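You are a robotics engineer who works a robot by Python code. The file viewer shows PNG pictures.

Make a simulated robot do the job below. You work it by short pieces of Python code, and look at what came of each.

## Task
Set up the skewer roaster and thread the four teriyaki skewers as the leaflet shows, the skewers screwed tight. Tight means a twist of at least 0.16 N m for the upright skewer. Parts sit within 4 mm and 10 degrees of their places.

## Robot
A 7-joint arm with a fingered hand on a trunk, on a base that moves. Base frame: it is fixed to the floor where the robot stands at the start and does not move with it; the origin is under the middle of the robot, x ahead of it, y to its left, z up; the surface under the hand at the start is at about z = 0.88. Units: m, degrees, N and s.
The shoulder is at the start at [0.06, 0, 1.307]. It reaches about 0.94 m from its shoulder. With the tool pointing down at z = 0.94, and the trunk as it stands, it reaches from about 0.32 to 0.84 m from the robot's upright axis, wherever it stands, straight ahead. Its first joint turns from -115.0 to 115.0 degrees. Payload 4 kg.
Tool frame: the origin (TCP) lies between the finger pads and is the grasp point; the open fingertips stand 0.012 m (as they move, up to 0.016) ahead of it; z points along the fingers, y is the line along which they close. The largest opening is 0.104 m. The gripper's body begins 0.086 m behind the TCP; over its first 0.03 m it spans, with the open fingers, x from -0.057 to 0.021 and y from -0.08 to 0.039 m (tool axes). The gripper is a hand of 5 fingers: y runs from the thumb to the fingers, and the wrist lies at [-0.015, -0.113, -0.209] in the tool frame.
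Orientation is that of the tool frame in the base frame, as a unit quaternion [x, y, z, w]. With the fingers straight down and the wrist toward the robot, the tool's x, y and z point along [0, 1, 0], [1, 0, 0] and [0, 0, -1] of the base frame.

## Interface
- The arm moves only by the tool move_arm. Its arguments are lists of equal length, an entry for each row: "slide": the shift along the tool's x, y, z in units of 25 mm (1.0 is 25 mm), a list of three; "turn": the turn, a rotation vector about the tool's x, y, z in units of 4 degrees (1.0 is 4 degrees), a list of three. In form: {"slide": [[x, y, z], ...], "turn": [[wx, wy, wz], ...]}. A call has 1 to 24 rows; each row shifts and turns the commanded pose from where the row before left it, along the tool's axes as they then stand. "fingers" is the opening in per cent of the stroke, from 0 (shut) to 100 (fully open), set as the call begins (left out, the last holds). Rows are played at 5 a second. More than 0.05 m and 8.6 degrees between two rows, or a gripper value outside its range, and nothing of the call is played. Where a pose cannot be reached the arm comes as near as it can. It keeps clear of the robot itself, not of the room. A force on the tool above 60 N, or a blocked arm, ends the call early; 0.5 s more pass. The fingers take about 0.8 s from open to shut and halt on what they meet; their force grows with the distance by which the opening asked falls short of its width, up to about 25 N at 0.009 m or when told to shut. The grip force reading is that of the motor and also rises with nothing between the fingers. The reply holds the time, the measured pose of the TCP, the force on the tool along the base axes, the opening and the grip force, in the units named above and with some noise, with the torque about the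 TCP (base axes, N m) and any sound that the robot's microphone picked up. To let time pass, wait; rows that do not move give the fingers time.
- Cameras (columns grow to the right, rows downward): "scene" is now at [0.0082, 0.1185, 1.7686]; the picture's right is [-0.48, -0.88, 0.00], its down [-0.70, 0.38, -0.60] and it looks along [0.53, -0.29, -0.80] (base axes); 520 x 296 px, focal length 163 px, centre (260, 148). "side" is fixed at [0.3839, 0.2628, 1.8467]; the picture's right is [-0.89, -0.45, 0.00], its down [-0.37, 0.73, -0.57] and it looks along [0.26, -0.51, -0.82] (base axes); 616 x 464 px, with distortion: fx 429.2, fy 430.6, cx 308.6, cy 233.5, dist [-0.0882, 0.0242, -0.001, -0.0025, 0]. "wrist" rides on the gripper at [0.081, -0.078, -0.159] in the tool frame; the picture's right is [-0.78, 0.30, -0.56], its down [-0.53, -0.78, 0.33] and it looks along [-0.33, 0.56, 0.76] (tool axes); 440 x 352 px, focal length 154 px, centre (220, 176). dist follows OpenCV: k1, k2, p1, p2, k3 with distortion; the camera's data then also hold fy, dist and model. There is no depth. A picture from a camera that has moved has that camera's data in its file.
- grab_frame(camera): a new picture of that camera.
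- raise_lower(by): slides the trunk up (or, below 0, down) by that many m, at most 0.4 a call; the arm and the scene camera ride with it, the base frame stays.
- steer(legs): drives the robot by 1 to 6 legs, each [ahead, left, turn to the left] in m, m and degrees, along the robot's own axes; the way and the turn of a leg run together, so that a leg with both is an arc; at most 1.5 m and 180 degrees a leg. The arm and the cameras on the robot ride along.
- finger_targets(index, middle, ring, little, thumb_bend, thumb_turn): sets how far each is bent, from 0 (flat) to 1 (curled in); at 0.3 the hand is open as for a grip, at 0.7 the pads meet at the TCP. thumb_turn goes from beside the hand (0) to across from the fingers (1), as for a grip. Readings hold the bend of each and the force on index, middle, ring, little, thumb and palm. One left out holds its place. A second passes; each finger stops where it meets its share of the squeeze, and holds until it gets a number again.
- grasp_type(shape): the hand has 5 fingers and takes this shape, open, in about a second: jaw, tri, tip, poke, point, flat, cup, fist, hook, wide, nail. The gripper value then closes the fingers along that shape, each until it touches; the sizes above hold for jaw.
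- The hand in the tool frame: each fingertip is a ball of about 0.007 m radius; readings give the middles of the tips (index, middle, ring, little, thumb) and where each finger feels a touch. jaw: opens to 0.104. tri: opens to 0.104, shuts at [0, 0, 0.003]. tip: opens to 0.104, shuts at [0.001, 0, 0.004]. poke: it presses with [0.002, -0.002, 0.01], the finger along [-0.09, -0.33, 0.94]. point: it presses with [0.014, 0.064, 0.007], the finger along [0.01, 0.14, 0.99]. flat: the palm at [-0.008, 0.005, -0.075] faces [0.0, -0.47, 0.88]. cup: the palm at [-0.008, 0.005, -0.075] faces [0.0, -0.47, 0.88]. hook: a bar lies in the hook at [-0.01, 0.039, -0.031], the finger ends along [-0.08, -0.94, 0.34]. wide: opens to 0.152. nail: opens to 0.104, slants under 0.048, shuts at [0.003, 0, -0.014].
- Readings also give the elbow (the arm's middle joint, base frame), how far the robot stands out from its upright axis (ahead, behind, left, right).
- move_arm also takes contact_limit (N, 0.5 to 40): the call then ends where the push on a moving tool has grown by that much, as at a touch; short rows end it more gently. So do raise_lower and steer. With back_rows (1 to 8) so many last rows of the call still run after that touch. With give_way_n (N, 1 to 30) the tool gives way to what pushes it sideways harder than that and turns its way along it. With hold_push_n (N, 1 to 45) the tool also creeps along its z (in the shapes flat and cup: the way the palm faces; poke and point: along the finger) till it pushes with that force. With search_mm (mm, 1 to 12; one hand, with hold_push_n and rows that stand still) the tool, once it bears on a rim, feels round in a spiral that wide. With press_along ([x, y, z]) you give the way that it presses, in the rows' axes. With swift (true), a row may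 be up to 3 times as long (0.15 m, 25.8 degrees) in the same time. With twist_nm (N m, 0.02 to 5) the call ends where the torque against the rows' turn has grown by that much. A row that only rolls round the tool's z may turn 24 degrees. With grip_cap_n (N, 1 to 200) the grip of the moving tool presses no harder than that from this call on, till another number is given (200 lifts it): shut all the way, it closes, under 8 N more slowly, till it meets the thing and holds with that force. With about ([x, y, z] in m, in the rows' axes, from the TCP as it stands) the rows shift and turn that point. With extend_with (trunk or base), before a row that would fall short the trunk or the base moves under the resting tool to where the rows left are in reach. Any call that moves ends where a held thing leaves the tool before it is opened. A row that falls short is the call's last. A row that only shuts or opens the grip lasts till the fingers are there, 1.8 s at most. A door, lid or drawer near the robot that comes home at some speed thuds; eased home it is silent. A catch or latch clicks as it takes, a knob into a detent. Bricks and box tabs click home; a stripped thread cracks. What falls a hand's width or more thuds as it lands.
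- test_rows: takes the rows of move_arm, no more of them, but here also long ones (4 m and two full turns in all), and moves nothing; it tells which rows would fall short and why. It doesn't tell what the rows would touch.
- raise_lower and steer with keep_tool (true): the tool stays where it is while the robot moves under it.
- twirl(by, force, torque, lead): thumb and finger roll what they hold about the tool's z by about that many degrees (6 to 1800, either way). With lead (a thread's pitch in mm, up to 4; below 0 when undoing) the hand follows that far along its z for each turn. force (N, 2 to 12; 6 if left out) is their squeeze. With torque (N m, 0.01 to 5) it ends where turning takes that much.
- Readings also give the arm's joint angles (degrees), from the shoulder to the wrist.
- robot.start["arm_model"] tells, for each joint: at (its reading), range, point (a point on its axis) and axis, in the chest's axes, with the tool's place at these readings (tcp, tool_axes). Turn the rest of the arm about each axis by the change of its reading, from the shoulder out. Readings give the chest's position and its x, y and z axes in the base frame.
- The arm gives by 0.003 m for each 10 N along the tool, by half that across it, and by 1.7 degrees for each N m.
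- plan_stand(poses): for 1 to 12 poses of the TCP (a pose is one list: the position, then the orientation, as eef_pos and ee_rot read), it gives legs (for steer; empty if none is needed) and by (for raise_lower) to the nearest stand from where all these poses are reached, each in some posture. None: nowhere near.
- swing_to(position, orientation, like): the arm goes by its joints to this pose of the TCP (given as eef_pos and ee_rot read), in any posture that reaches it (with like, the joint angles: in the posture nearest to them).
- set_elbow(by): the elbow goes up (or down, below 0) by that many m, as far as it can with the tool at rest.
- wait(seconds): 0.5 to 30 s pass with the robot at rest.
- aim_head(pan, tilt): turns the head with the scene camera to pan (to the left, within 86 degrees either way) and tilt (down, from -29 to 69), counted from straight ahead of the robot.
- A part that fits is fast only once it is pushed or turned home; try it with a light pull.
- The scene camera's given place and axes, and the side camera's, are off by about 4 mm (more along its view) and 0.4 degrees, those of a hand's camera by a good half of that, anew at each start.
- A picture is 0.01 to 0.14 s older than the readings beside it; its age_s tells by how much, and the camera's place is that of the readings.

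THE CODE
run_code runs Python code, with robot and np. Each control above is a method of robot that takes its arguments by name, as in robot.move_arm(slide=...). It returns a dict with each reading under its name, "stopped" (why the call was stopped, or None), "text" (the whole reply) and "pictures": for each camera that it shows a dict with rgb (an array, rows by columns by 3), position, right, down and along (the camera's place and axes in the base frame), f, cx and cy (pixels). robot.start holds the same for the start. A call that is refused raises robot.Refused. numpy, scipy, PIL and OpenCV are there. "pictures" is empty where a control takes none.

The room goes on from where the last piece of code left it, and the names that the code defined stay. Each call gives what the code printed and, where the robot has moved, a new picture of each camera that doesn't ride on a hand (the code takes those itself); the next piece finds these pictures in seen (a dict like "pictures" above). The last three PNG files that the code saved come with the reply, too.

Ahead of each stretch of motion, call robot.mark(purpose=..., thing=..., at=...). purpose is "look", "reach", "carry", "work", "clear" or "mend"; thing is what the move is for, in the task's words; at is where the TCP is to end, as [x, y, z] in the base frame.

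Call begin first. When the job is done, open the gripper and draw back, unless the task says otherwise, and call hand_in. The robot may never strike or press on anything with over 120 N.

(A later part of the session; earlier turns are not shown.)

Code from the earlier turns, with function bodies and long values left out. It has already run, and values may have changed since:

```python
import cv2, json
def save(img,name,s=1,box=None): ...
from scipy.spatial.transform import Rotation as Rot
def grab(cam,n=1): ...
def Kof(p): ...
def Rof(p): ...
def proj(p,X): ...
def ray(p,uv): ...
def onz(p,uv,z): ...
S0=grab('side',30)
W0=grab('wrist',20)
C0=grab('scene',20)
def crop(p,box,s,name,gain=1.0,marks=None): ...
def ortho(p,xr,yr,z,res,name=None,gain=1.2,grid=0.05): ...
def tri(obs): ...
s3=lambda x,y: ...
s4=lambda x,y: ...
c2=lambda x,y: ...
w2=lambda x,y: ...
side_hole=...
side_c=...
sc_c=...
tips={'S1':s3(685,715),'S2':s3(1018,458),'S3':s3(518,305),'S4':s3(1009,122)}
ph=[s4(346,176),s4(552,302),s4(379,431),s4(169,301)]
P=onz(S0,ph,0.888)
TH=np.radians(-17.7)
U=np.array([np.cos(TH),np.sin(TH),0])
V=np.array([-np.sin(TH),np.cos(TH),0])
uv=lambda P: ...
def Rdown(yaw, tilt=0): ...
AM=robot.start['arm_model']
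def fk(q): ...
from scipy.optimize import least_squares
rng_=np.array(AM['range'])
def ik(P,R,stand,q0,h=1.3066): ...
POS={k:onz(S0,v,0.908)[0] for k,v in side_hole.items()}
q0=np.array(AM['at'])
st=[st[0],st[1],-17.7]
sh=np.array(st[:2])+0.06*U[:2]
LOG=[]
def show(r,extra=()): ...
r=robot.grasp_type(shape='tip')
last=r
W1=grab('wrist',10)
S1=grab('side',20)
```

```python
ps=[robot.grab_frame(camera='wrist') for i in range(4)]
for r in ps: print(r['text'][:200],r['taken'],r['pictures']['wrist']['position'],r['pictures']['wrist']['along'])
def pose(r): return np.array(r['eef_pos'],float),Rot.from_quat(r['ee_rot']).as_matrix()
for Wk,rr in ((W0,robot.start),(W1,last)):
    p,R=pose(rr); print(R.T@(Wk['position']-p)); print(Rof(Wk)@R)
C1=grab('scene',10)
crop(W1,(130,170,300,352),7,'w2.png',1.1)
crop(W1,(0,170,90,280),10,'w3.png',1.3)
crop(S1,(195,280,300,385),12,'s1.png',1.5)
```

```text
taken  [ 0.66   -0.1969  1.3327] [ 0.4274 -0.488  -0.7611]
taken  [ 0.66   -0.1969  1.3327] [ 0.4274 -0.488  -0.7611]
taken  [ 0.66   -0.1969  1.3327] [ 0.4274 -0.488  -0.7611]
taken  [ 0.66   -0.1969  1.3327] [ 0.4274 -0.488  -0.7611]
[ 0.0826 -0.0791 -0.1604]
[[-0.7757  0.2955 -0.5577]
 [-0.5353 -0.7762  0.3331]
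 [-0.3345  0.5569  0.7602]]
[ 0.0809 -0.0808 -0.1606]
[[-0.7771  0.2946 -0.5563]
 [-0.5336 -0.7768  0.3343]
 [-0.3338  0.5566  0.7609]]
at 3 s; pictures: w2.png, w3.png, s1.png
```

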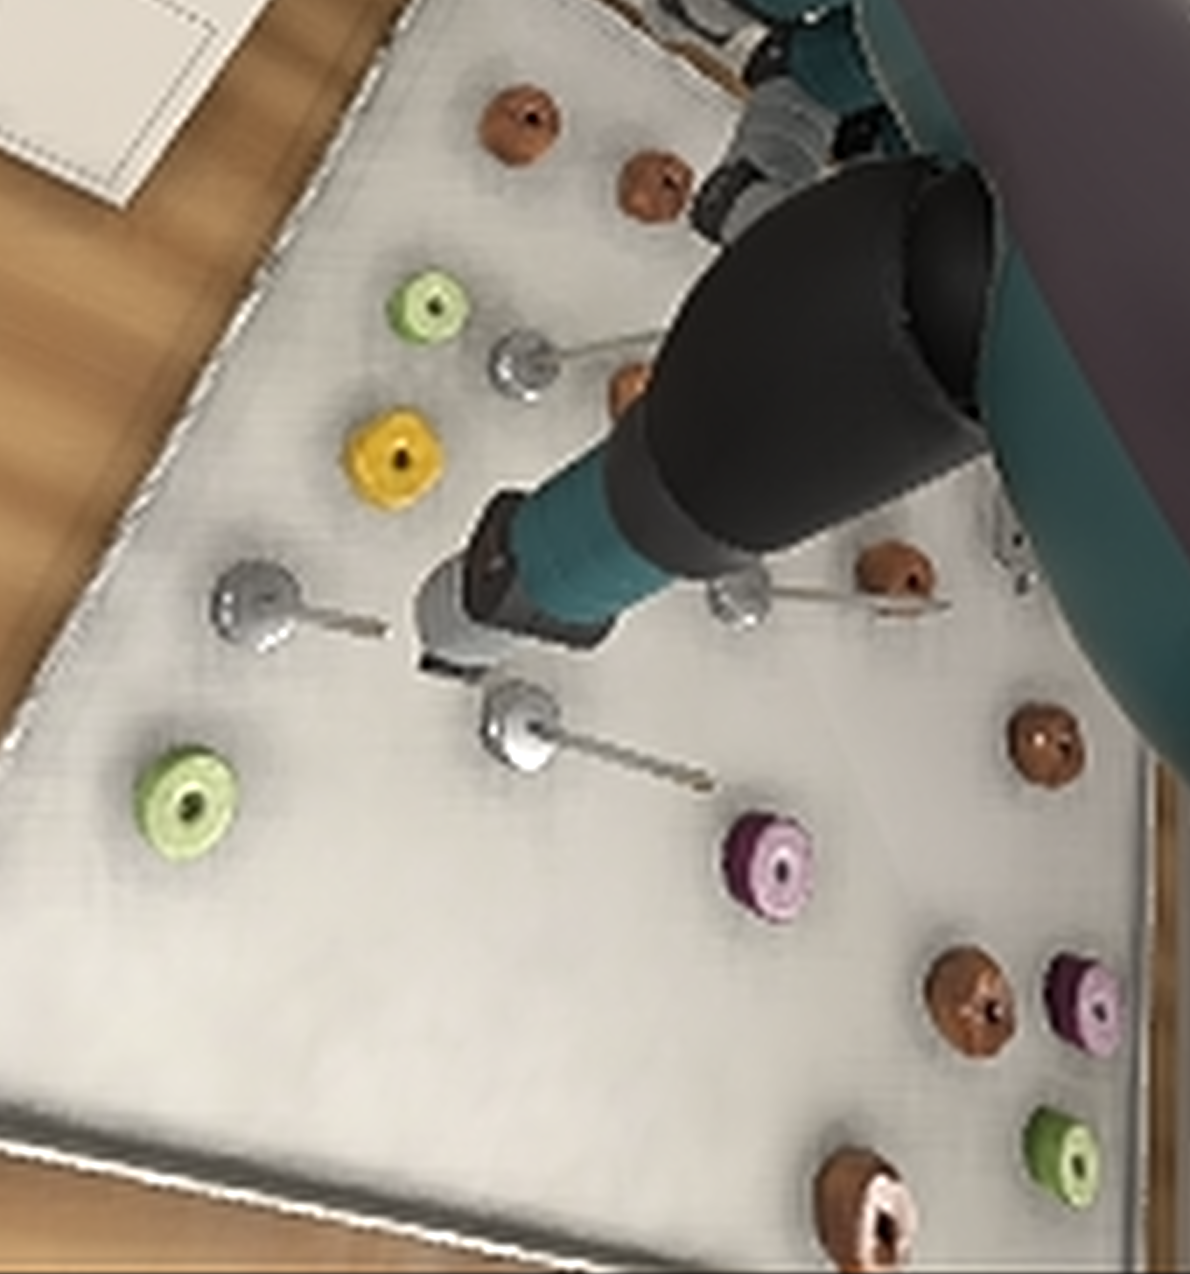

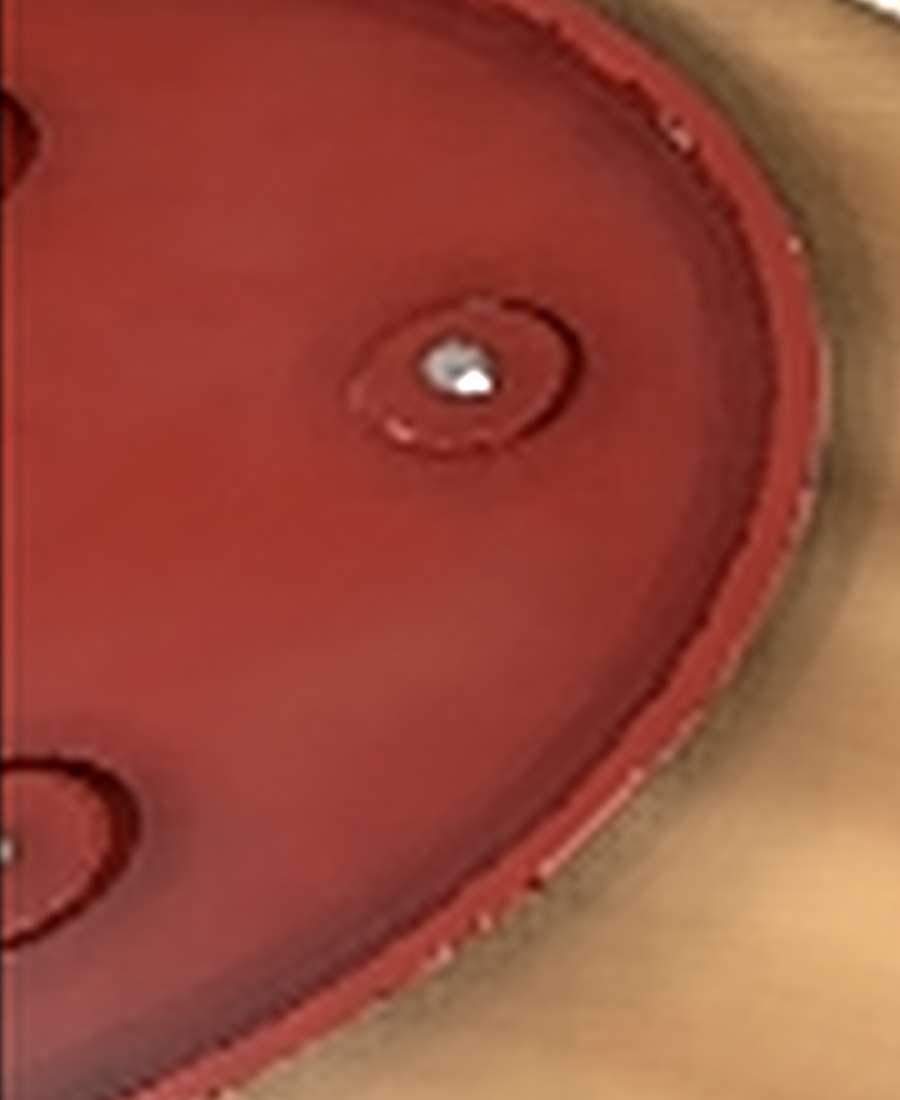

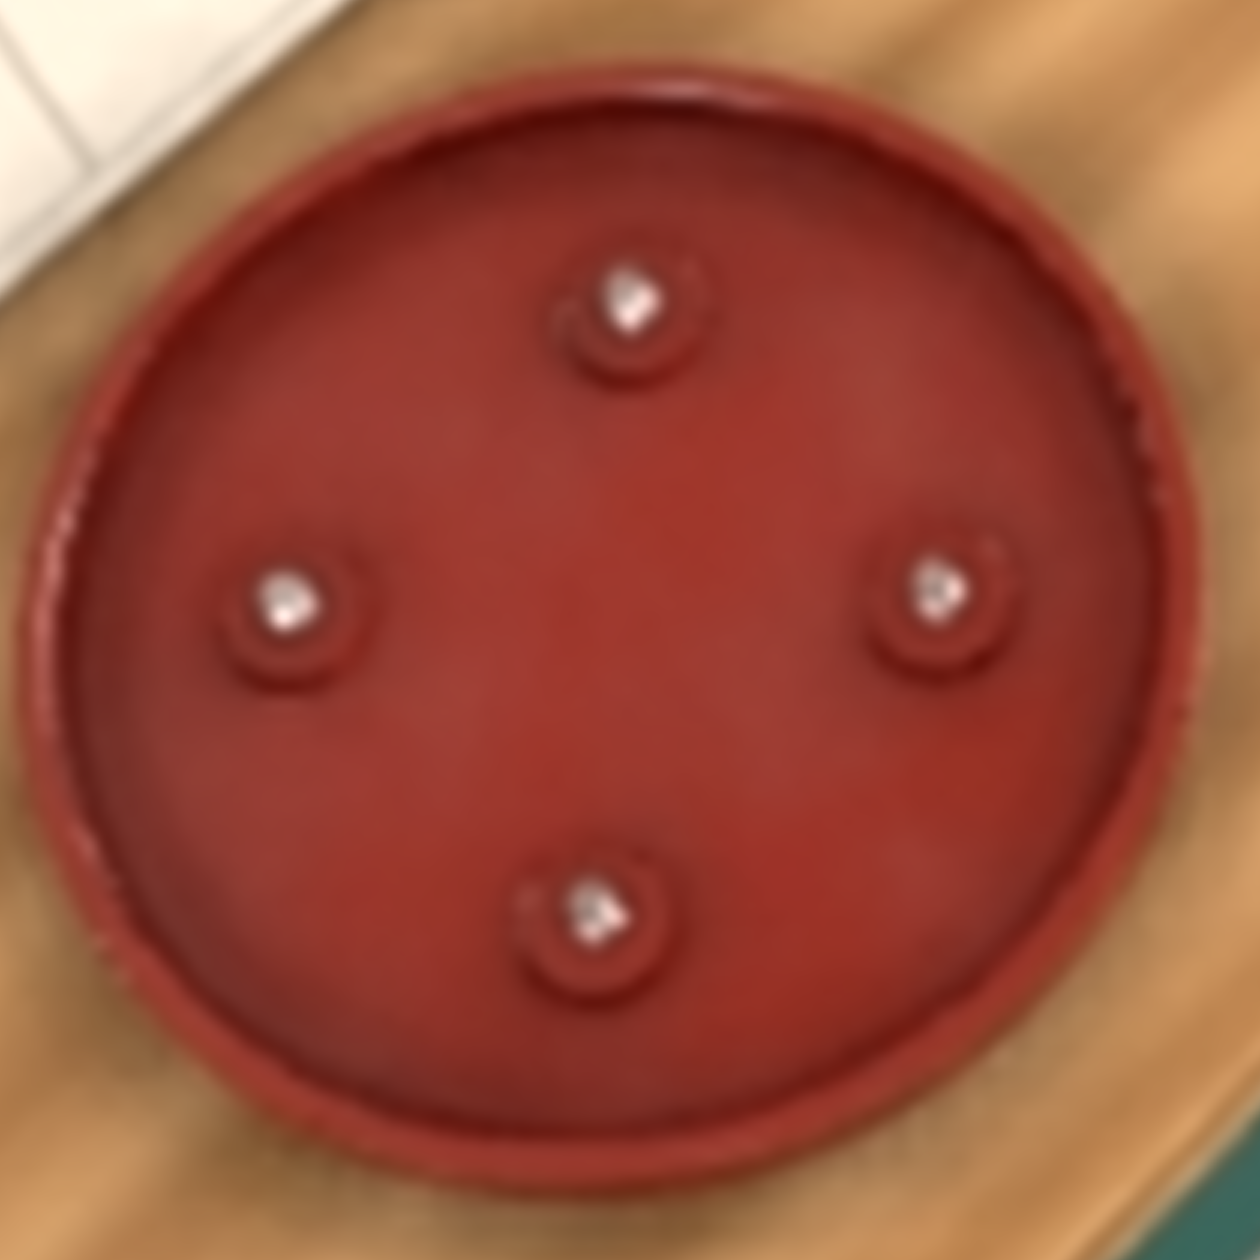

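```python
def spot(p,uv0,rad=2.2,dark=True,ch=None,it=4):
    # sub-pixel centroid of a small dark (or bright) spot; edge-based pixel coordinates
    img=p['f32']; g=img.mean(2) if ch is None else img[...,ch]
    u,v=uv0; s=6
    for _ in range(it):
        o=np.arange(-rad*1.5,rad*1.5+1e-6,1/s); X,Y=np.meshgrid(o,o)
        pt=cv2.remap(g.astype(np.float32),(u+X-0.5).astype(np.float32),(v+Y-0.5).astype(np.float32),cv2.INTER_CUBIC)
        if not dark: pt=-pt
        r=np.hypot(X,Y); ring=pt[(r>rad)&(r<rad*1.4)]; lo=pt[r<rad].min(); th=lo+0.6*(np.percentile(ring,30)-lo)
        w=np.clip(th-pt,0,None)*(r<rad*1.1)
        if w.sum()<=0: return np.array([u,v])
        u+=(w*X).sum()/w.sum(); v+=(w*Y).sum()/w.sum()
    return np.array([u,v])
VIEWS={'S':S0,'W0':W0,'W1':W1}
OBS=[] # view, landmark, uv, sigma
def add(v,l,uv_,s=0.25):
    global OBS
    OBS=[o for o in OBS if not(o[0]==v and o[1]==l)]+[(v,l,np.array(uv_,float),s)]
for k,v in side_hole.items():
    q=spot(S0,v,1.6); add('S',k,q,0.35 if k[0]=='C' else 0.15)
for k in ['S1','S2','S3','S4']: add('S',k+'f',side_c[k],0.3); add('S',k+'t',tips[k],0.5)
ww=lambda x,y:(130+x/7,170+y/7)
for k,v in {'C1':ww(532,118),'C2':ww(668,181),'L2':ww(435,307),'P1':ww(401,459),'L1':ww(192,807),'O1':ww(782,872),'C4':ww(912,580),'C6':ww(1063,749),'C7':ww(992,1011),'O2':ww(1101,1012),'L4':ww(1078,1166),'C8':ww(884,1231)}.items():
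    q=spot(W1,v,1.6); print(k,q-v); add('W1',k,q if k[0]!='C' else v,0.4 if k[0]=='C' else 0.15)
for k,v in {'S1f':ww(256,604),'S2f':ww(521,725),'S3f':ww(523,367),'S4f':ww(740,596)}.items(): add('W1',k,v,0.3)
for k,v in {'S1t':ww(391,631),'S2t':ww(718,787),'S4t':ww(953,604)}.items(): add('W1',k,v,0.5)
ss=lambda x,y:(195+x/12,280+y/12)
for k,v in {'BR':ss(632,300),'BL':ss(288,602),'FR':ss(938,591),'FL':ss(595,912)}.items():
    q=spot(S1,v,3.2,False,1); print(k,q-v); add('S',k,q,0.25)
add('W1','BR',(45.7,170+36.9),0.3)
add('W0','BL',w2(359,238),0.3); add('W0','FL',w2(236,388),0.3); add('W0','L1',spot(W0,w2(835,909),1.3),0.3); add('W0','S1f',w2(847,773),0.4); add('W0','S2f',w2(995,945),0.4)
# leaflet corners
add('S','lf_tr',(40+1031/6,140+42/6),0.4); add('W1','lf_tr',(643/3,310/3),0.4); add('W0','lf_tr',(1012/3,538/3),0.4)
add('S','lf_br',(40+1352/6,140+630/6),0.4); add('W1','lf_br',ww(123,210),0.4)
add('S','lf_tl',(40+52/6,140+712/6),0.4); add('W0','lf_tl',(789/3,238/3),0.4)
add('S','lf_bl',(40+571/6,140+1294/6),0.4); add('W0','lf_bl',(590/3,431/3),0.4)
for i,q in enumerate(ph): add('S','H%d'%i,spot(S0,q,1.5),0.2)
def corr(p,d,kind):
    R=Rof(p); q=dict(p); q['position']=np.array(p['position'])+d[:3]@R
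    R2=Rot.from_rotvec(d[3:6]).as_matrix()@R; q['right'],q['down'],q['along']=R2; return q
CAL={'S':np.zeros(6),'W':np.zeros(6)}; LM={}; VOFF={}
def group(l):
    if l in('FL','FR','BL','BR'): return 'stud'
    if l[0]=='S' and len(l)==3: return 'S'+l[2]
    if l[0] in 'CLPOH' and len(l)==2: return l[0]
    return None
ZG={'stud':0.899,'Sf':0.893,'St':1.022,'C':0.912,'L':0.906,'P':0.906,'O':0.906,'H':0.888}
def cam(v):
    p=VIEWS[v] if isinstance(v,str) else v
    kind='S' if 'dist' in p else 'W'
    q=corr(p,CAL[kind],kind)
    if isinstance(v,str) and v in VOFF: q['position']=q['position']+VOFF[v]
    return q
def BA(verbose=True):
    ls=sorted({o[1] for o in OBS}); gs=sorted(ZG); vs=sorted({o[0] for o in OBS if o[0]!='S'})
    for l in ls:
        if l not in LM:
            ob=[(cam(o[0]),o[2]) for o in OBS if o[1]==l]
            LM[l]=onz(ob[0][0],ob[0][1],ZG[group(l)])[0] if group(l) else tri(ob)[0]
    x0=np.r_[CAL['S'],CAL['W'],[ZG[g] for g in gs],np.concatenate([VOFF.get(v,np.zeros(3)) for v in vs]),np.concatenate([LM[l] for l in ls])]
    li={l:i for i,l in enumerate(ls)}; byv={v:[o for o in OBS if o[0]==v] for v in ['S']+vs}
    pre={v:(np.array([li[o[1]] for o in ob]),np.array([o[2] for o in ob]),np.array([o[3] for o in ob])) for v,ob in byv.items()}
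    gl=[(li[l],gs.index(group(l)),0.001 if group(l) in('C','H') else 0.0003) for l in ls if group(l)]; gl=np.array(gl)
    n0=12+len(gs); n1=n0+3*len(vs)
    def f(x):
        L=x[n1:].reshape(-1,3); vo=x[n0:n1].reshape(-1,3); res=[]
        for v,(ii,uvs,sg) in pre.items():
            c=corr(VIEWS[v],x[:6] if v=='S' else x[6:12],0)
            if v!='S': c['position']=c['position']+vo[vs.index(v)]
            res.append(((proj(c,L[ii])-uvs)/sg[:,None]).ravel())
        res.append(x[:12]/np.array([.004,.004,.007,.007,.007,.007,.0025,.0025,.003,.005,.005,.005]))
        res.append((vo/np.array([[0.002 if v=='W0' else 0.0004] for v in vs])).ravel())
        res.append((L[gl[:,0].astype(int),2]-x[12:n0][gl[:,1].astype(int)])/gl[:,2])
        res.append([(x[12+gs.index('H')]-(x[12+gs.index('Sf')]-0.004))/0.003])
        return np.concatenate(res)
    s=least_squares(f,x0,x_scale=0.001,loss='soft_l1',f_scale=2.0,max_nfev=30); x=s.x
    CAL['S']=x[:6]; CAL['W']=x[6:12]
    for i,g in enumerate(gs): ZG[g]=x[12+i]
    for i,v in enumerate(vs): VOFF[v]=x[n0+3*i:n0+3*i+3]
    for l in ls: LM[l]=x[n1+3*li[l]:n1+3*li[l]+3]
    cov=np.linalg.pinv(s.jac.T@s.jac); sd=np.sqrt(np.diag(cov))
    if verbose:
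        print('cost',round(s.cost,1),'n',len(OBS)); print('S',CAL['S'],'\nW',CAL['W'],'\n sd',sd[6:12]); print({g:round(ZG[g],4) for g in gs})
        for o in OBS:
            e=proj(cam(o[0]),LM[o[1]])[0]-o[2]
            if np.linalg.norm(e)>2.5*o[3]: print('  out',o[0],o[1],e)
    return {l:sd[n1+3*li[l]:n1+3*li[l]+3] for l in ls}
sd=BA()
for l in LM: print(l,LM[l],sd[l])
```

```text
C1 [0.0683 0.1499]
C2 [0.154  0.3297]
L2 [-0.0286  0.1294]
P1 [0.0561 0.1607]
L1 [-0.0871  0.1452]
O1 [-0.0191  0.0106]
C4 [0.1716 0.4221]
C6 [0.4777 0.0831]
C7 [-0.1881  0.3203]
O2 [-0.131   0.1005]
L4 [0.109  0.0589]
C8 [ 0.1521 -0.1614]
BR [0.1467 0.3976]
BL [0.0954 0.3417]
FR [0.3796 0.0958]
FL [0.5373 0.2711]
cost 9.1 n 66
S [ 0.0004  0.      0.001  -0.0002 -0.0023  0.0006] 
W [-0.0002 -0.0003 -0.0003  0.0012  0.0006 -0.0009] 
 sd [0.0022 0.0023 0.0028 0.0035 0.0031 0.0032]
{'C': np.float64(0.9084), 'H': np.float64(0.8912), 'L': np.float64(0.904), 'O': np.float64(0.9047), 'P': np.float64(0.9022), 'Sf': np.float64(0.8952), 'St': np.float64(1.0218), 'stud': np.float64(0.8933)}
BL [0.744  0.0083 0.8933] [0.0034 0.0029 0.0038]
BR [ 0.7178 -0.0779  0.8933] [0.0032 0.0028 0.0038]
C1 [ 0.8419 -0.416   0.9084] [0.0039 0.0037 0.0044]
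C2 [ 0.8283 -0.4958  0.9084] [0.0039 0.004  0.0044]
C3 [ 0.7244 -0.4971  0.9084] [0.0036 0.004  0.0044]
C4 [ 0.6532 -0.6535  0.9082] [0.0035 0.0046 0.0043]
C5 [ 0.7853 -0.6833  0.9084] [0.004  0.005  0.0044]
C6 [ 0.5783 -0.7601  0.9084] [0.0035 0.0051 0.0043]
C7 [ 0.4806 -0.6898  0.9083] [0.0033 0.0045 0.0043]
C8 [ 0.4225 -0.6172  0.9085] [0.0033 0.0041 0.0042]
FL [0.6575 0.034  0.8933] [0.0031 0.0028 0.0038]
FR [ 0.6314 -0.0524  0.8933] [0.003  0.0028 0.0038]
H0 [ 0.7358 -0.8711  0.8912] [0.0042 0.0067 0.0052]
H1 [ 0.6499 -0.8429  0.8912] [0.0039 0.0064 0.0052]
H2 [ 0.6781 -0.7578  0.8912] [0.0038 0.0059 0.0052]
H3 [ 0.7639 -0.7848  0.8912] [0.0041 0.0061 0.0052]
L1 [ 0.5783 -0.3176  0.904 ] [0.0029 0.0027 0.0039]
L2 [ 0.749  -0.3808  0.904 ] [0.0034 0.0031 0.0039]
L3 [ 0.7749 -0.5609  0.904 ] [0.0036 0.0039 0.0039]
L4 [ 0.4174 -0.7449  0.904 ] [0.0034 0.0043 0.0039]
O1 [ 0.5406 -0.5687  0.9046] [0.0031 0.0036 0.0041]
O2 [ 0.4689 -0.7703  0.9047] [0.0034 0.0046 0.0041]
P1 [ 0.6887 -0.3752  0.9022] [0.0031 0.0031 0.0043]
P2 [ 0.7032 -0.5734  0.9022] [0.0034 0.004  0.0043]
S1f [ 0.6367 -0.3295  0.8951] [0.003  0.0029 0.0041]
S1t [ 0.6377 -0.3289  1.0218] [0.0028 0.003  0.0041]
S2f [ 0.596  -0.4429  0.8952] [0.0031 0.0032 0.0041]
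S2t [ 0.5969 -0.4416  1.0218] [0.0029 0.0036 0.0041]
S3f [ 0.732  -0.4297  0.8952] [0.0034 0.0034 0.0041]
S3t [ 0.735  -0.4314  1.0218] [0.0035 0.004  0.0041]
S4f [ 0.6452 -0.5531  0.8952] [0.0033 0.0038 0.0041]
S4t [ 0.6475 -0.5525  1.0218] [0.0031 0.0044 0.0041]
lf_bl [0.8823 0.1491 0.8942] [0.0055 0.0034 0.0082]
lf_br [ 0.7709 -0.2555  0.8828] [0.0036 0.0031 0.0053]
lf_tl [1.0293 0.1066 1.1463] [0.0047 0.0033 0.0042]
lf_tr [ 0.9118 -0.2936  1.1474] [0.0036 0.003  0.0035]
at 3 s; pictures: none, as the robot has not moved
```

```python
from scipy.spatial.transform import Slerp
def rows_for(P0,R0,Ps,Rs):
    sl=[];tu=[]
    for P,R in zip(Ps,Rs):
        sl.append((R0.T@(P-P0)/0.025).tolist()); tu.append((np.degrees(Rot.from_matrix(R0.T@R).as_rotvec())/4).tolist()); P0,R0=P,R
    return sl,tu
def curve(pts,rad=0.04):
    pts=[np.array(p,float) for p in pts]; out=[pts[0]]
    for i in range(1,len(pts)-1):
        a,b,c=pts[i-1],pts[i],pts[i+1]; la,lc=np.linalg.norm(b-a),np.linalg.norm(c-b)
        ra=min(rad,la*(1 if i==1 else .5)*0.999); rc=min(rad,lc*(1 if i==len(pts)-2 else .5)*0.999)
        s,e=b+(a-b)/la*ra,b+(c-b)/lc*rc
        for t in np.linspace(0,1,15): out.append((1-t)**2*s+2*t*(1-t)*b+t*t*e)
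    out.append(pts[-1]); out=np.array(out); d=np.r_[0,np.cumsum(np.linalg.norm(np.diff(out,axis=0),axis=1))]
    return out,d
def profile(n):
    w=np.minimum(1,np.minimum(np.arange(1,n+1),np.arange(n,0,-1))/2.6); return np.cumsum(w)/w.sum()
CUR={}
def upd(r):
    global last
    last=r; CUR['P'],CUR['R']=pose(r); LOG.append({k:v for k,v in r.items() if k!='pictures'}); return r
upd(last)
def plan(pts,R1=None,step=0.04,rad=0.04,rspan=(0,1),dstep=7.0,P0=None,R0=None):
    P0=CUR['P'] if P0 is None else P0; R0=CUR['R'] if R0 is None else R0; R1=R0 if R1 is None else R1
    c,d=curve([P0]+list(pts),rad); L=d[-1]; sp=Slerp([0,1],Rot.from_matrix([R0,R1]))
    for n in range(1,60):
        s=profile(n); Ps=np.stack([np.interp(s*L,d,c[:,i]) for i in range(3)],1)
        Rs=sp(np.clip((s-rspan[0])/(rspan[1]-rspan[0]),0,1)).as_matrix()
        sl,tu=rows_for(P0,R0,Ps,Rs)
        if np.linalg.norm(sl,axis=1).max()*0.025<=step and np.linalg.norm(tu,axis=1).max()*4<=dstep: break
    return sl,tu
def go(pts,R1=None,step=0.04,rad=0.04,rspan=(0,1),still=0,test=False,quiet=False,**kw):
    sl,tu=plan(pts,R1,step,rad,rspan)
    sl+= [[0,0,0]]*still; tu+=[[0,0,0]]*still
    assert len(sl)<=24,len(sl)
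    if test:
        t=robot.test_rows(slide=sl,turn=tu); print(t['text']); return t
    r=upd(robot.move_arm(slide=sl,turn=tu,**kw))
    if not quiet:
        show(r); print('  rows',len(sl),'err mm',((CUR['P']-np.array(pts[-1]))*1000).round(1),'deg',None if R1 is None else np.degrees(Rot.from_matrix(CUR['R']@R1.T).as_rotvec()).round(2),'q',r['joint angles'])
    return r
def look(name,n=6):
    p=grab('wrist',n); p['P'],p['R']=CUR['P'].copy(),CUR['R'].copy(); VIEWS[name]=p
    print('cam in tool',p['R'].T@(p['position']-p['P'])); return p
robot.mark(purpose='reach',thing='skewer',at=[0.637,-0.329,0.995])
r=go([[0.6372,-0.3292,1.052]],Rdown(-8),fingers=35)
print(r['text'])
W=look('W2'); save(W['rgb'],'w.png',3)
```

```text
{'time_s': 5.9, 'eef_pos': [0.635, -0.331, 1.0529], 'ee_rot': [0.755, 0.656, -0.001, -0.001], 'ft_force': [0.5, -0.4, 0.0], 'moment': [0.05, 0.02, -0.01], 'width': 0.0343, 'gripper_force': 0.0} STOP: None
  rows 6 err mm [-2.2 -1.8  0.9] deg [ 0.01  0.16 -0.03] q [-10.0, 37.5, -4.6, 119.5, -16.8, -14.5, 15.5]
time_s: 5.9
eef_pos: [0.635, -0.331, 1.0529]
ee_rot: [0.755, 0.656, -0.001, -0.001]
ft_force: [0.5, -0.4, 0.0]
moment: [0.05, 0.02, -0.01]
width: 0.0343
gripper_force: 0.0
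shape: tip
bend: [0.56, 0.93, 0.95, 0.96, 0.57, 1.0]
finger forces: [0.0, 0.0, 0.0, 0.1, 0.0, 0.0]
fingertips: [[0.0005, 0.025, 0.0036], [-0.0095, -0.0031, -0.0471], [-0.0246, -0.007, -0.0546], [-0.0375, -0.0079, -0.0613], [-0.0006, -0.0261, 0.0032]]
joint angles: [-10.0, 37.5, -4.6, 119.5, -16.8, -14.5, 15.5]
elbow: [0.3885, -0.2899, 1.583]
joints allow a turn about the tool's z of: [210.0, -30.0]
trunk travel left (down, up): [-0.887, 0.103]
robot x, y, heading: [0.1176, -0.2421, -17.5]
stands out: [0.567, 0.276, 0.276, 0.276]
chest position: [0.1214, -0.2417, 1.3078]
chest axes: [[0.9535, -0.3014, -0.0014], [0.3014, 0.9535, -0.0008], [0.0016, 0.0003, 1.0]]
head pan, tilt: [-28.9, 52.8]
cam in tool [ 0.0817 -0.0787 -0.1591]
at 6 s; pictures: scene, side, w.png
```

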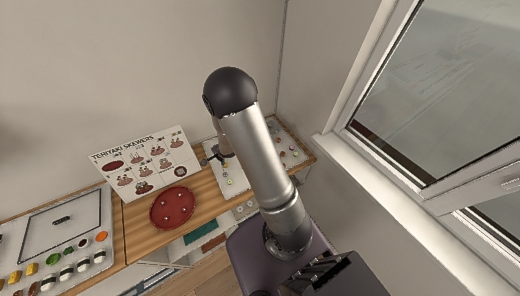

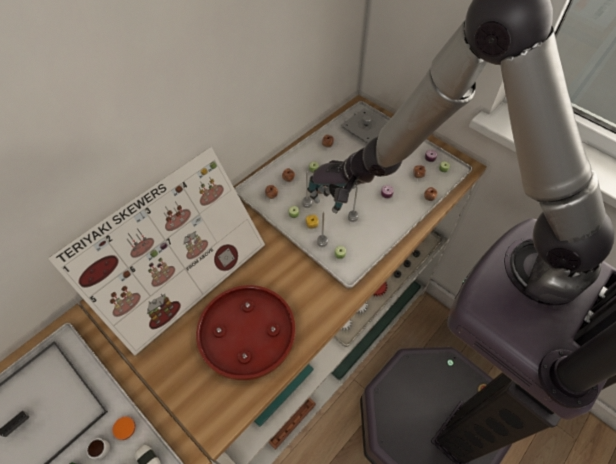

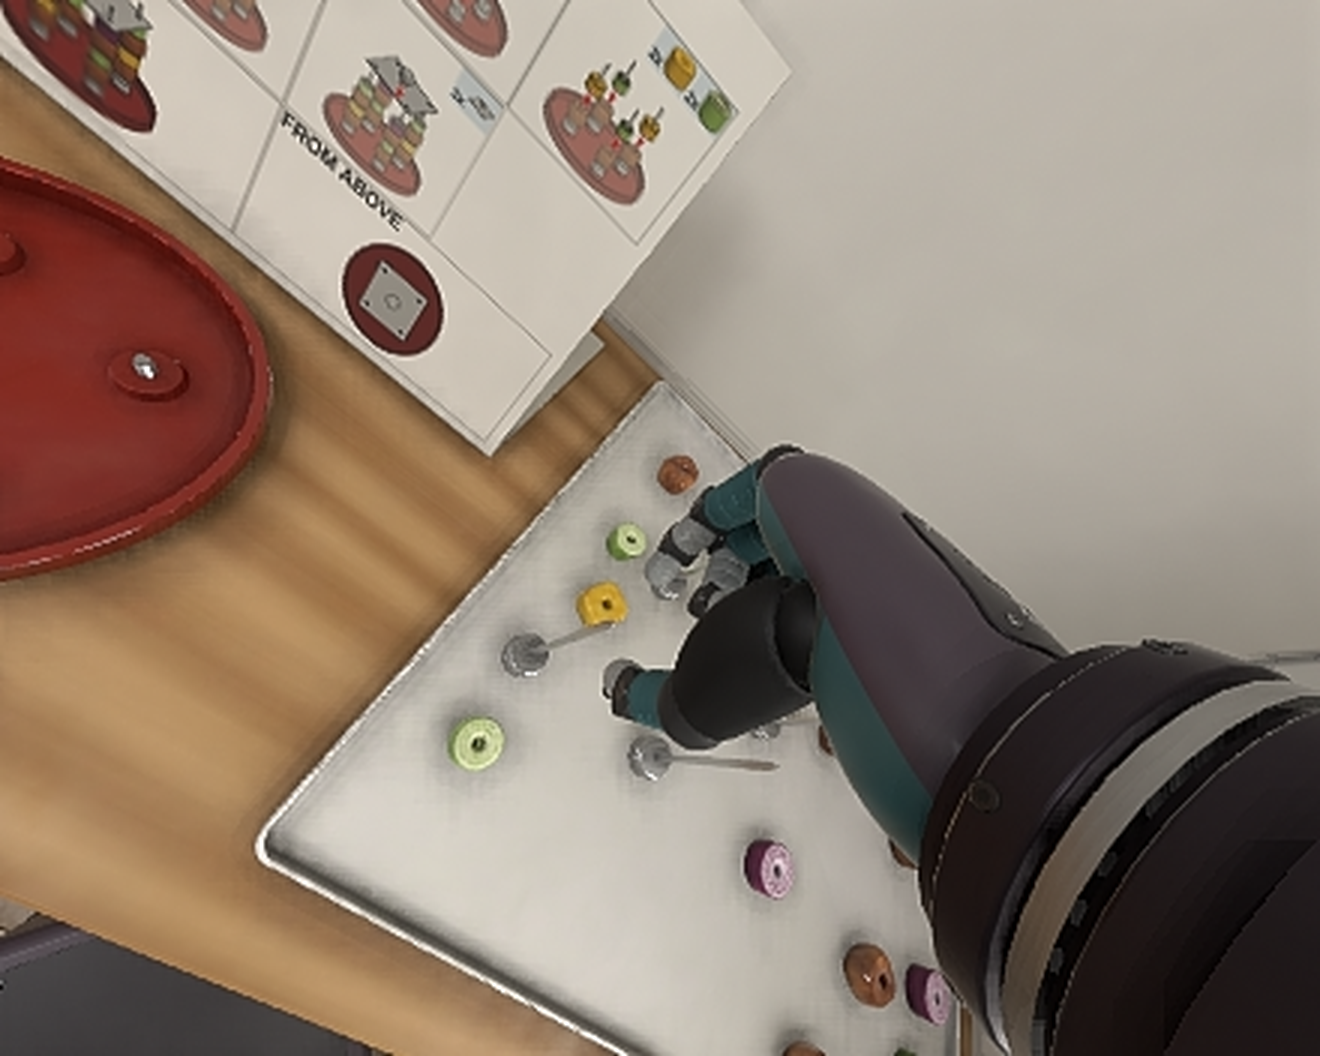

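```python
def auto(v,ls,maxd=2.5):
    c=cam(v)
    for l in ls:
        u0=proj(c,LM[l])[0]; d=np.linalg.norm(LM[l]-c['position']); rad=max(1.5,0.0045*c['f']/d)
        if l in('FL','FR','BL','BR'): q=spot(VIEWS[v],u0,max(2.5,0.007*c['f']/d),False,1); s=0.3
        else: q=spot(VIEWS[v],u0,rad); s=0.45 if l[0]=='C' else 0.15
        ok=np.linalg.norm(q-u0)<maxd; print(l,(q-u0).round(2),'' if ok else 'SKIP',end='; ')
        if ok: add(v,l,q,s)
    print()
def tool2w(p,X): return p['P']+np.atleast_2d(X)@p['R'].T
auto('W2',['L1','L2','P1','O1','O2','BR'])
W=VIEWS['W2']; c=cam('W2')
crop(W,(145,165,275,270),11,'w2.png',1.15,marks=np.r_[proj(c,[LM[k] for k in ['S1f','S1t','S2f','S2t']]),proj(c,tool2w(W,last['fingertips']))])
crop(W,(25,105,75,145),20,'w3.png',1.3)
```

```text
L1 [-1.31 -0.55] ; L2 [-0.54 -0.05] ; P1 [-0.55 -0.43] ; O1 [-0.83 -1.  ] ; O2 [-0.57 -0.62] ; BR [0.31 0.97] ;
at 6 s; pictures: w2.png, w3.png
```

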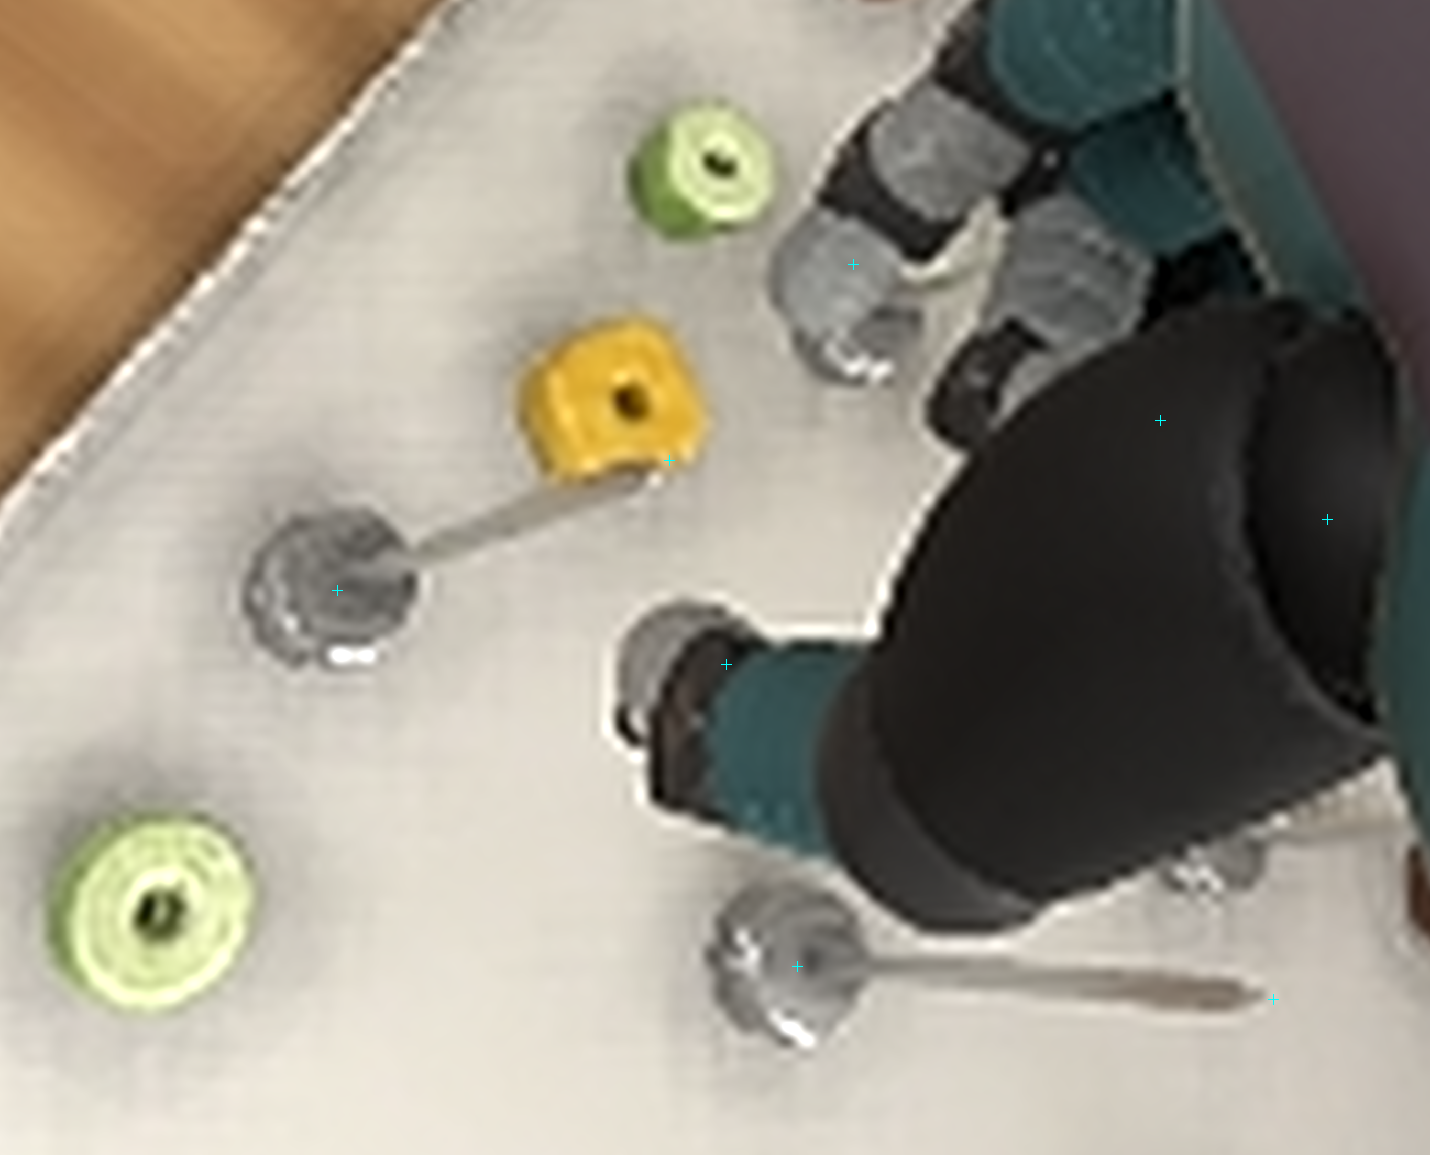

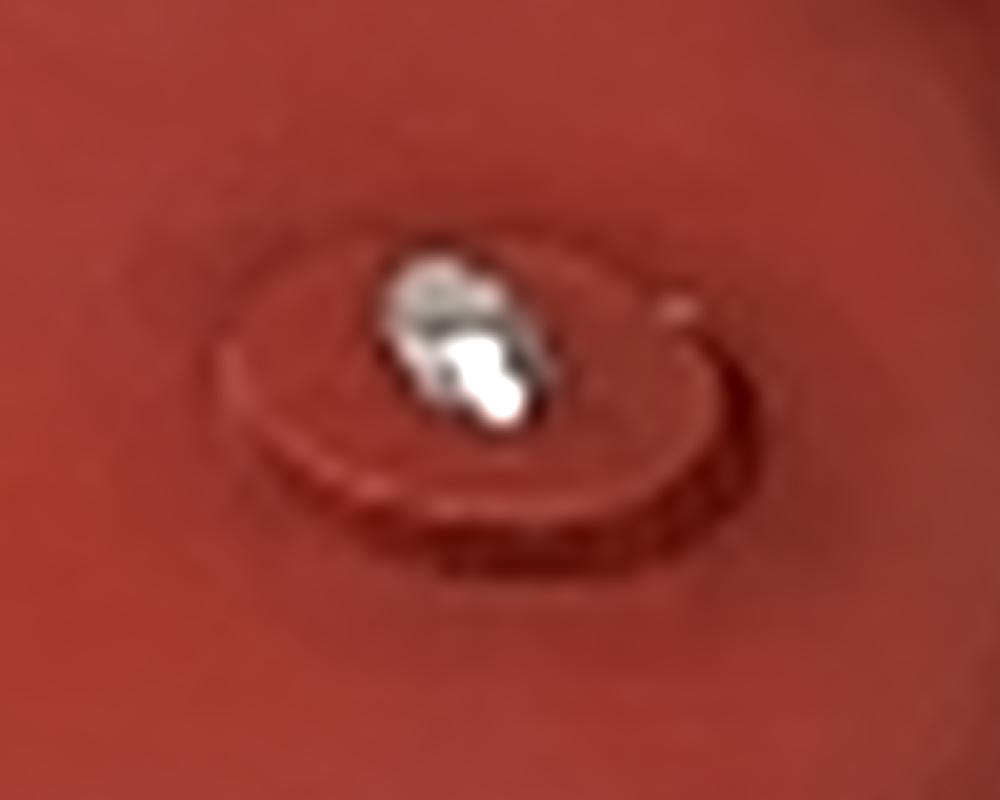

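```python
wa=lambda x,y:(145+x/11,165+y/11)
add('W2','S1f',wa(332,588),0.3); add('W2','S2f',wa(788,963),0.3); add('W2','S2t',wa(1275,995),0.4); add('W2','S1t',wa(672,468),0.7)
add('W2','BR',(25+468/20,105+340/20),0.4); add('W2','lf_br',(492/3,457/3),0.4); add('W2','lf_tr',(793/3,71/3),0.5)
sd=BA()
def sphere_outline(c,X,r):
    d=X-c['position']; d/=np.linalg.norm(d); a=np.cross(d,[0,0,1]); a/=np.linalg.norm(a); b=np.cross(d,a)
    t=np.linspace(0,2*np.pi,40)[:,None]; return proj(c,X+r*(np.cos(t)*a+np.sin(t)*b))
def tile(p,cen,half,s,lines=(),marks=(),gain=1.15):
    x0,y0=cen[0]-half,cen[1]-half
    M=np.array([[s,0,(-x0+0.5)*s-0.5],[0,s,(-y0+0.5)*s-0.5]],float)
    im=cv2.warpAffine(p['f32'],M,(int(2*half*s),int(2*half*s)),flags=cv2.INTER_CUBIC)
    im=np.clip(im*gain,0,255).astype(np.uint8).copy()
    for L in lines:
        cv2.polylines(im,[(((np.array(L)-[x0,y0])*s-0.5)*16).round().astype(np.int32)],False,(0,255,255),1,cv2.LINE_AA,4)
    for u,v in marks: cv2.drawMarker(im,(int(round((u-x0)*s)),int(round((v-y0)*s))),(255,0,255),cv2.MARKER_CROSS,12,1)
    return im
W1['P'],W1['R']=pose(LOG[0]); 
CT=np.array([0.0812,-0.0783,-0.1591]); RT=Rof(VIEWS['W2'])@VIEWS['W2']['R']
def toolcam(p):
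    q={k:p[k] for k in('f','cx','cy','f32')}; q['position']=CT; q['right'],q['down'],q['along']=RT; return corr(q,CAL['W'],0)
ims=[]
for p,ft in ((W1,LOG[0]['fingertips']),(VIEWS['W2'],last['fingertips'])):
    c=toolcam(p); row=[]
    for i in (0,4):
        X=np.array(ft[i]); u=proj(c,X)[0]; row.append(tile(p,u,16,20,[sphere_outline(c,X,0.007)],[u]))
    ims.append(np.hstack(row))
save(np.vstack(ims),'t.png')
for l in ['S1f','S1t','FL','FR','BL','BR']: print(l,LM[l],sd[l])
```

```text
cost 26.7 n 78
S [ 0.0023  0.0003 -0.0001  0.0022 -0.0001 -0.001 ] 
W [-0.001   0.0002 -0.0014  0.0011  0.0037 -0.0033] 
 sd [0.0021 0.0021 0.0026 0.0024 0.0029 0.003 ]
{'C': np.float64(0.9068), 'H': np.float64(0.8892), 'L': np.float64(0.9025), 'O': np.float64(0.9029), 'P': np.float64(0.9012), 'Sf': np.float64(0.8932), 'St': np.float64(1.0207), 'stud': np.float64(0.8937)}
S1f [ 0.636  -0.3271  0.8932] [0.0023 0.0023 0.0034]
S1t [ 0.6366 -0.3274  1.0207] [0.0023 0.0024 0.0034]
FL [0.6568 0.0372 0.8937] [0.0026 0.0026 0.0032]
FR [ 0.6306 -0.0492  0.8937] [0.0025 0.0025 0.0032]
BL [0.7432 0.0114 0.8937] [0.0027 0.0027 0.0032]
BR [ 0.7173 -0.0748  0.8937] [0.0025 0.0025 0.0031]
at 6 s; pictures: t.png
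```

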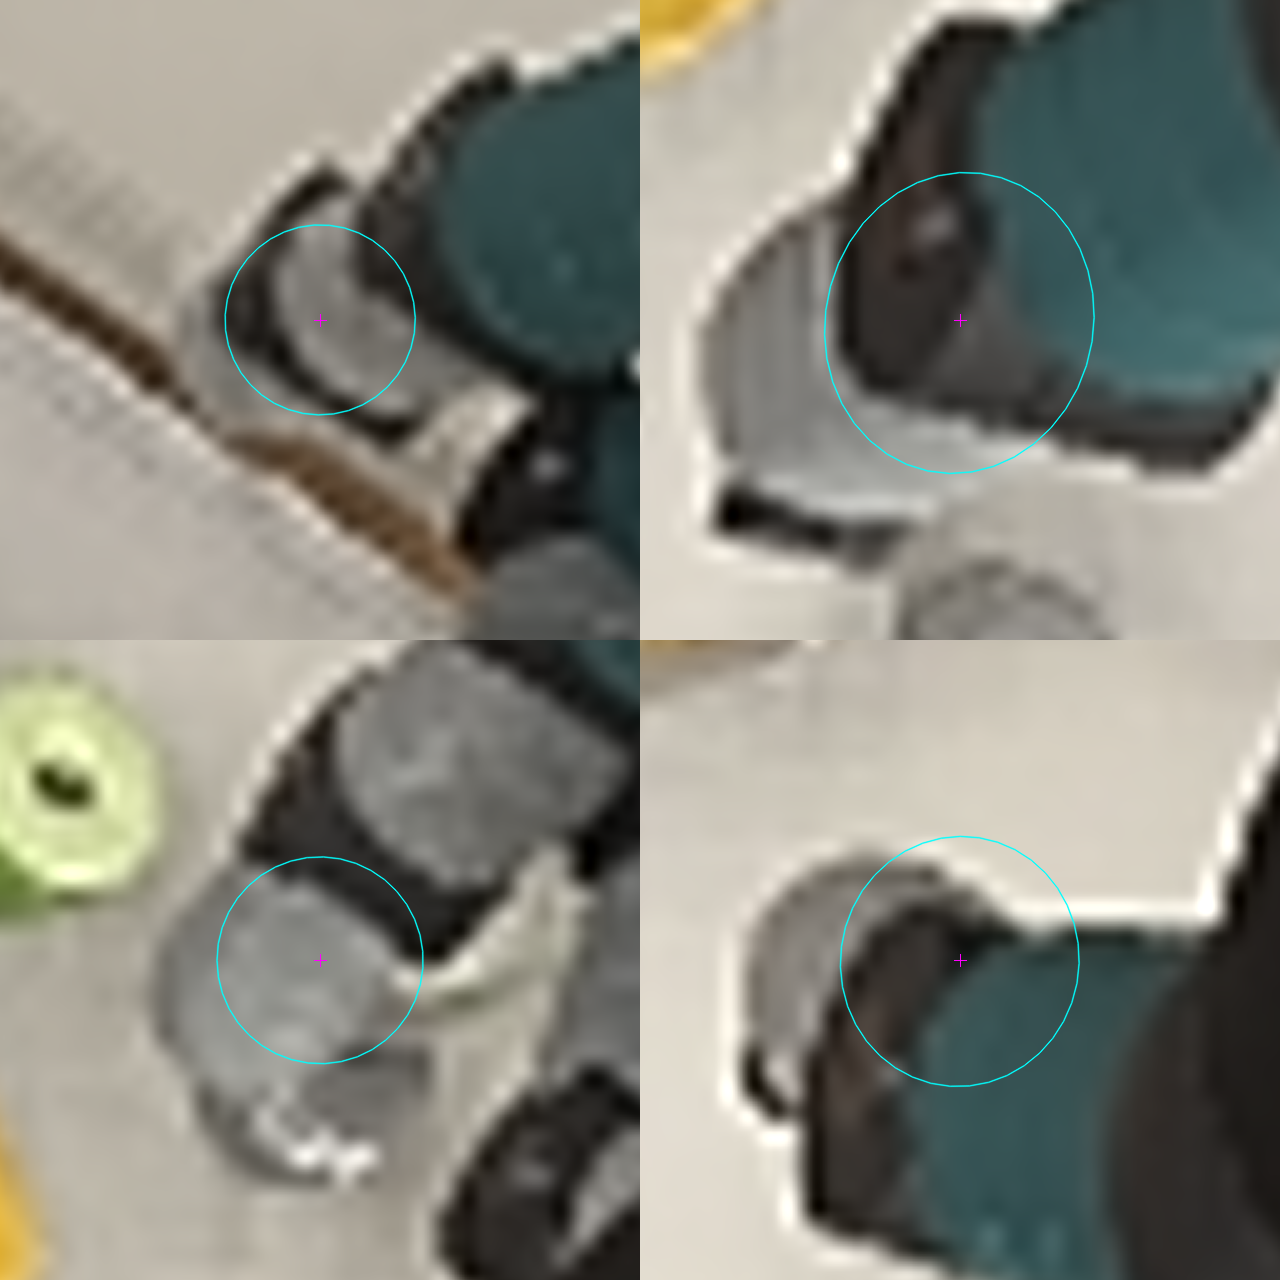

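```python
TOBS=[]
for ft,i,off in ((LOG[0]['fingertips'],0,(-2.5,.75)),(LOG[0]['fingertips'],4,(-5,1.75)),(last['fingertips'],0,(-2.5,2.0)),(last['fingertips'],4,(-4.1,1.25))):
    X=np.array(ft[i]); TOBS.append((X+[0,0,0.0015],proj(toolcam(W1),X)[0]+off,1.2))
def BA(verbose=True):
    ls=sorted({o[1] for o in OBS}); gs=sorted(ZG); vs=sorted({o[0] for o in OBS if o[0]!='S'})
    for l in ls:
        if l not in LM:
            ob=[(cam(o[0]),o[2]) for o in OBS if o[1]==l]
            LM[l]=onz(ob[0][0],ob[0][1],ZG[group(l)])[0] if group(l) else tri(ob)[0]
    x0=np.r_[CAL['S'],CAL['W'],[ZG[g] for g in gs],np.concatenate([VOFF.get(v,np.zeros(3)) for v in vs]),np.concatenate([LM[l] for l in ls])]
    li={l:i for i,l in enumerate(ls)}; byv={v:[o for o in OBS if o[0]==v] for v in ['S']+vs}
    pre={v:(np.array([li[o[1]] for o in ob]),np.array([o[2] for o in ob]),np.array([o[3] for o in ob])) for v,ob in byv.items()}
    gl=[(li[l],gs.index(group(l)),0.001 if group(l) in('C','H') else 0.0003) for l in ls if group(l)]; gl=np.array(gl)
    n0=12+len(gs); n1=n0+3*len(vs)
    tc={'f':W1['f'],'cx':220.,'cy':176.,'position':CT,'right':RT[0],'down':RT[1],'along':RT[2]}
    sk=[(li['S%df'%i],li['S%dt'%i]) for i in range(1,5)]
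    def f(x):
        L=x[n1:].reshape(-1,3); vo=x[n0:n1].reshape(-1,3); res=[]
        for v,(ii,uvs,sg) in pre.items():
            c=corr(VIEWS[v],x[:6] if v=='S' else x[6:12],0)
            if v!='S': c['position']=c['position']+vo[vs.index(v)]
            res.append(((proj(c,L[ii])-uvs)/sg[:,None]).ravel())
        c=corr(tc,x[6:12],0)
        res.append(((proj(c,[t[0] for t in TOBS])-[t[1] for t in TOBS])/np.array([t[2] for t in TOBS])[:,None]).ravel())
        res.append(x[:12]/np.array([.004,.004,.007,.007,.007,.007,.0025,.0025,.003,.005,.005,.005]))
        res.append((vo/np.array([[0.002 if v=='W0' else 0.0004] for v in vs])).ravel())
        res.append((L[gl[:,0].astype(int),2]-x[12:n0][gl[:,1].astype(int)])/gl[:,2])
        res.append([(x[12+gs.index('H')]-(x[12+gs.index('Sf')]-0.004))/0.003])
        for a,b in sk: res.append((L[a,:2]-L[b,:2])/0.0006)
        return np.concatenate(res)
    s=least_squares(f,x0,x_scale=0.001,loss='soft_l1',f_scale=2.0,max_nfev=30); x=s.x
    CAL['S']=x[:6]; CAL['W']=x[6:12]
    for i,g in enumerate(gs): ZG[g]=x[12+i]
    for i,v in enumerate(vs): VOFF[v]=x[n0+3*i:n0+3*i+3]
    for l in ls: LM[l]=x[n1+3*li[l]:n1+3*li[l]+3]
    cov=np.linalg.pinv(s.jac.T@s.jac); sd=np.sqrt(np.diag(cov))
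    if verbose:
        print('cost',round(s.cost,1),'n',len(OBS)); print('S',CAL['S'],'\nW',CAL['W'],' sd',sd[6:12]); print({g:round(float(ZG[g]),4) for g in gs})
        for o in OBS:
            e=proj(cam(o[0]),LM[o[1]])[0]-o[2]
            if np.linalg.norm(e)>3*o[3]: print('  out',o[0],o[1],e)
    return {l:sd[n1+3*li[l]:n1+3*li[l]+3] for l in ls}
sd=BA()
c=toolcam(W1)
for t in TOBS: print(proj(c,t[0])[0]-t[1])
for l in ['S1f','S1t','FL','FR','BL','BR']: print(l,LM[l],sd[l])
print('foot dia',np.linalg.norm(LM['S1f']-cam('W2')['position'])*(160/11)/154.3)
```

```text
cost 31.6 n 78
S [ 0.0031 -0.0008  0.0011 -0.0002  0.0014 -0.0035] 
W [ 0.002  -0.0006 -0.0005 -0.0007  0.0019 -0.0054]  sd [0.0009 0.001  0.002  0.0023 0.0026 0.0028]
{'C': 0.9082, 'H': 0.8906, 'L': 0.9039, 'O': 0.9042, 'P': 0.903, 'Sf': 0.8946, 'St': 1.0224, 'stud': 0.8954}
[-0.4131  0.434 ]
[ 1.217  -0.1982]
[-0.589  -0.7502]
[0.6534 0.1486]
S1f [ 0.6385 -0.3299  0.8946] [0.0011 0.0014 0.0026]
S1t [ 0.6386 -0.3299  1.0224] [0.0011 0.0015 0.0023]
FL [0.6596 0.0344 0.8954] [0.0016 0.0016 0.0024]
FR [ 0.6333 -0.0519  0.8954] [0.0015 0.0016 0.0024]
BL [0.746  0.0084 0.8954] [0.0017 0.0017 0.0024]
BR [ 0.72   -0.0777  0.8954] [0.0014 0.0015 0.0024]
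foot dia 0.03195488046802156
at 6 s; pictures: none, as the robot has not moved
```

```python
r=go([[0.6388,-0.3299,1.000]],Rdown(-8),step=0.02,still=1)
W=look('W3'); c=cam('W3')
auto('W3',['L1','P1','L2','O1','BR'])
crop(W,(150,165,270,260),11,'w2.png',1.15,marks=np.r_[proj(c,[LM[k] for k in ['S1f','S1t','S2f','S2t']]),proj(c,tool2w(W,last['fingertips']))])
```

```text
{'time_s': 7.1, 'eef_pos': [0.6393, -0.3286, 1.0011], 'ee_rot': [0.755, 0.656, -0.001, -0.001], 'ft_force': [0.7, 0.2, 0.5], 'moment': [-0.01, 0.02, -0.03], 'width': 0.0343, 'gripper_force': 0.0} STOP: None
  rows 5 err mm [0.5 1.3 1.1] deg [ 0.01  0.16 -0.03] q [-12.3, 46.9, -6.6, 117.0, -13.7, -21.4, 14.4]
cam in tool [ 0.0803 -0.0784 -0.1597]
L1 [ 0.69 -0.31] ; P1 [ 0.63 -0.01] ; L2 [1.43 3.72] SKIP; O1 [0.63 0.22] ; BR [2.65 1.62] SKIP;
at 7 s; pictures: scene, side, w2.png
```

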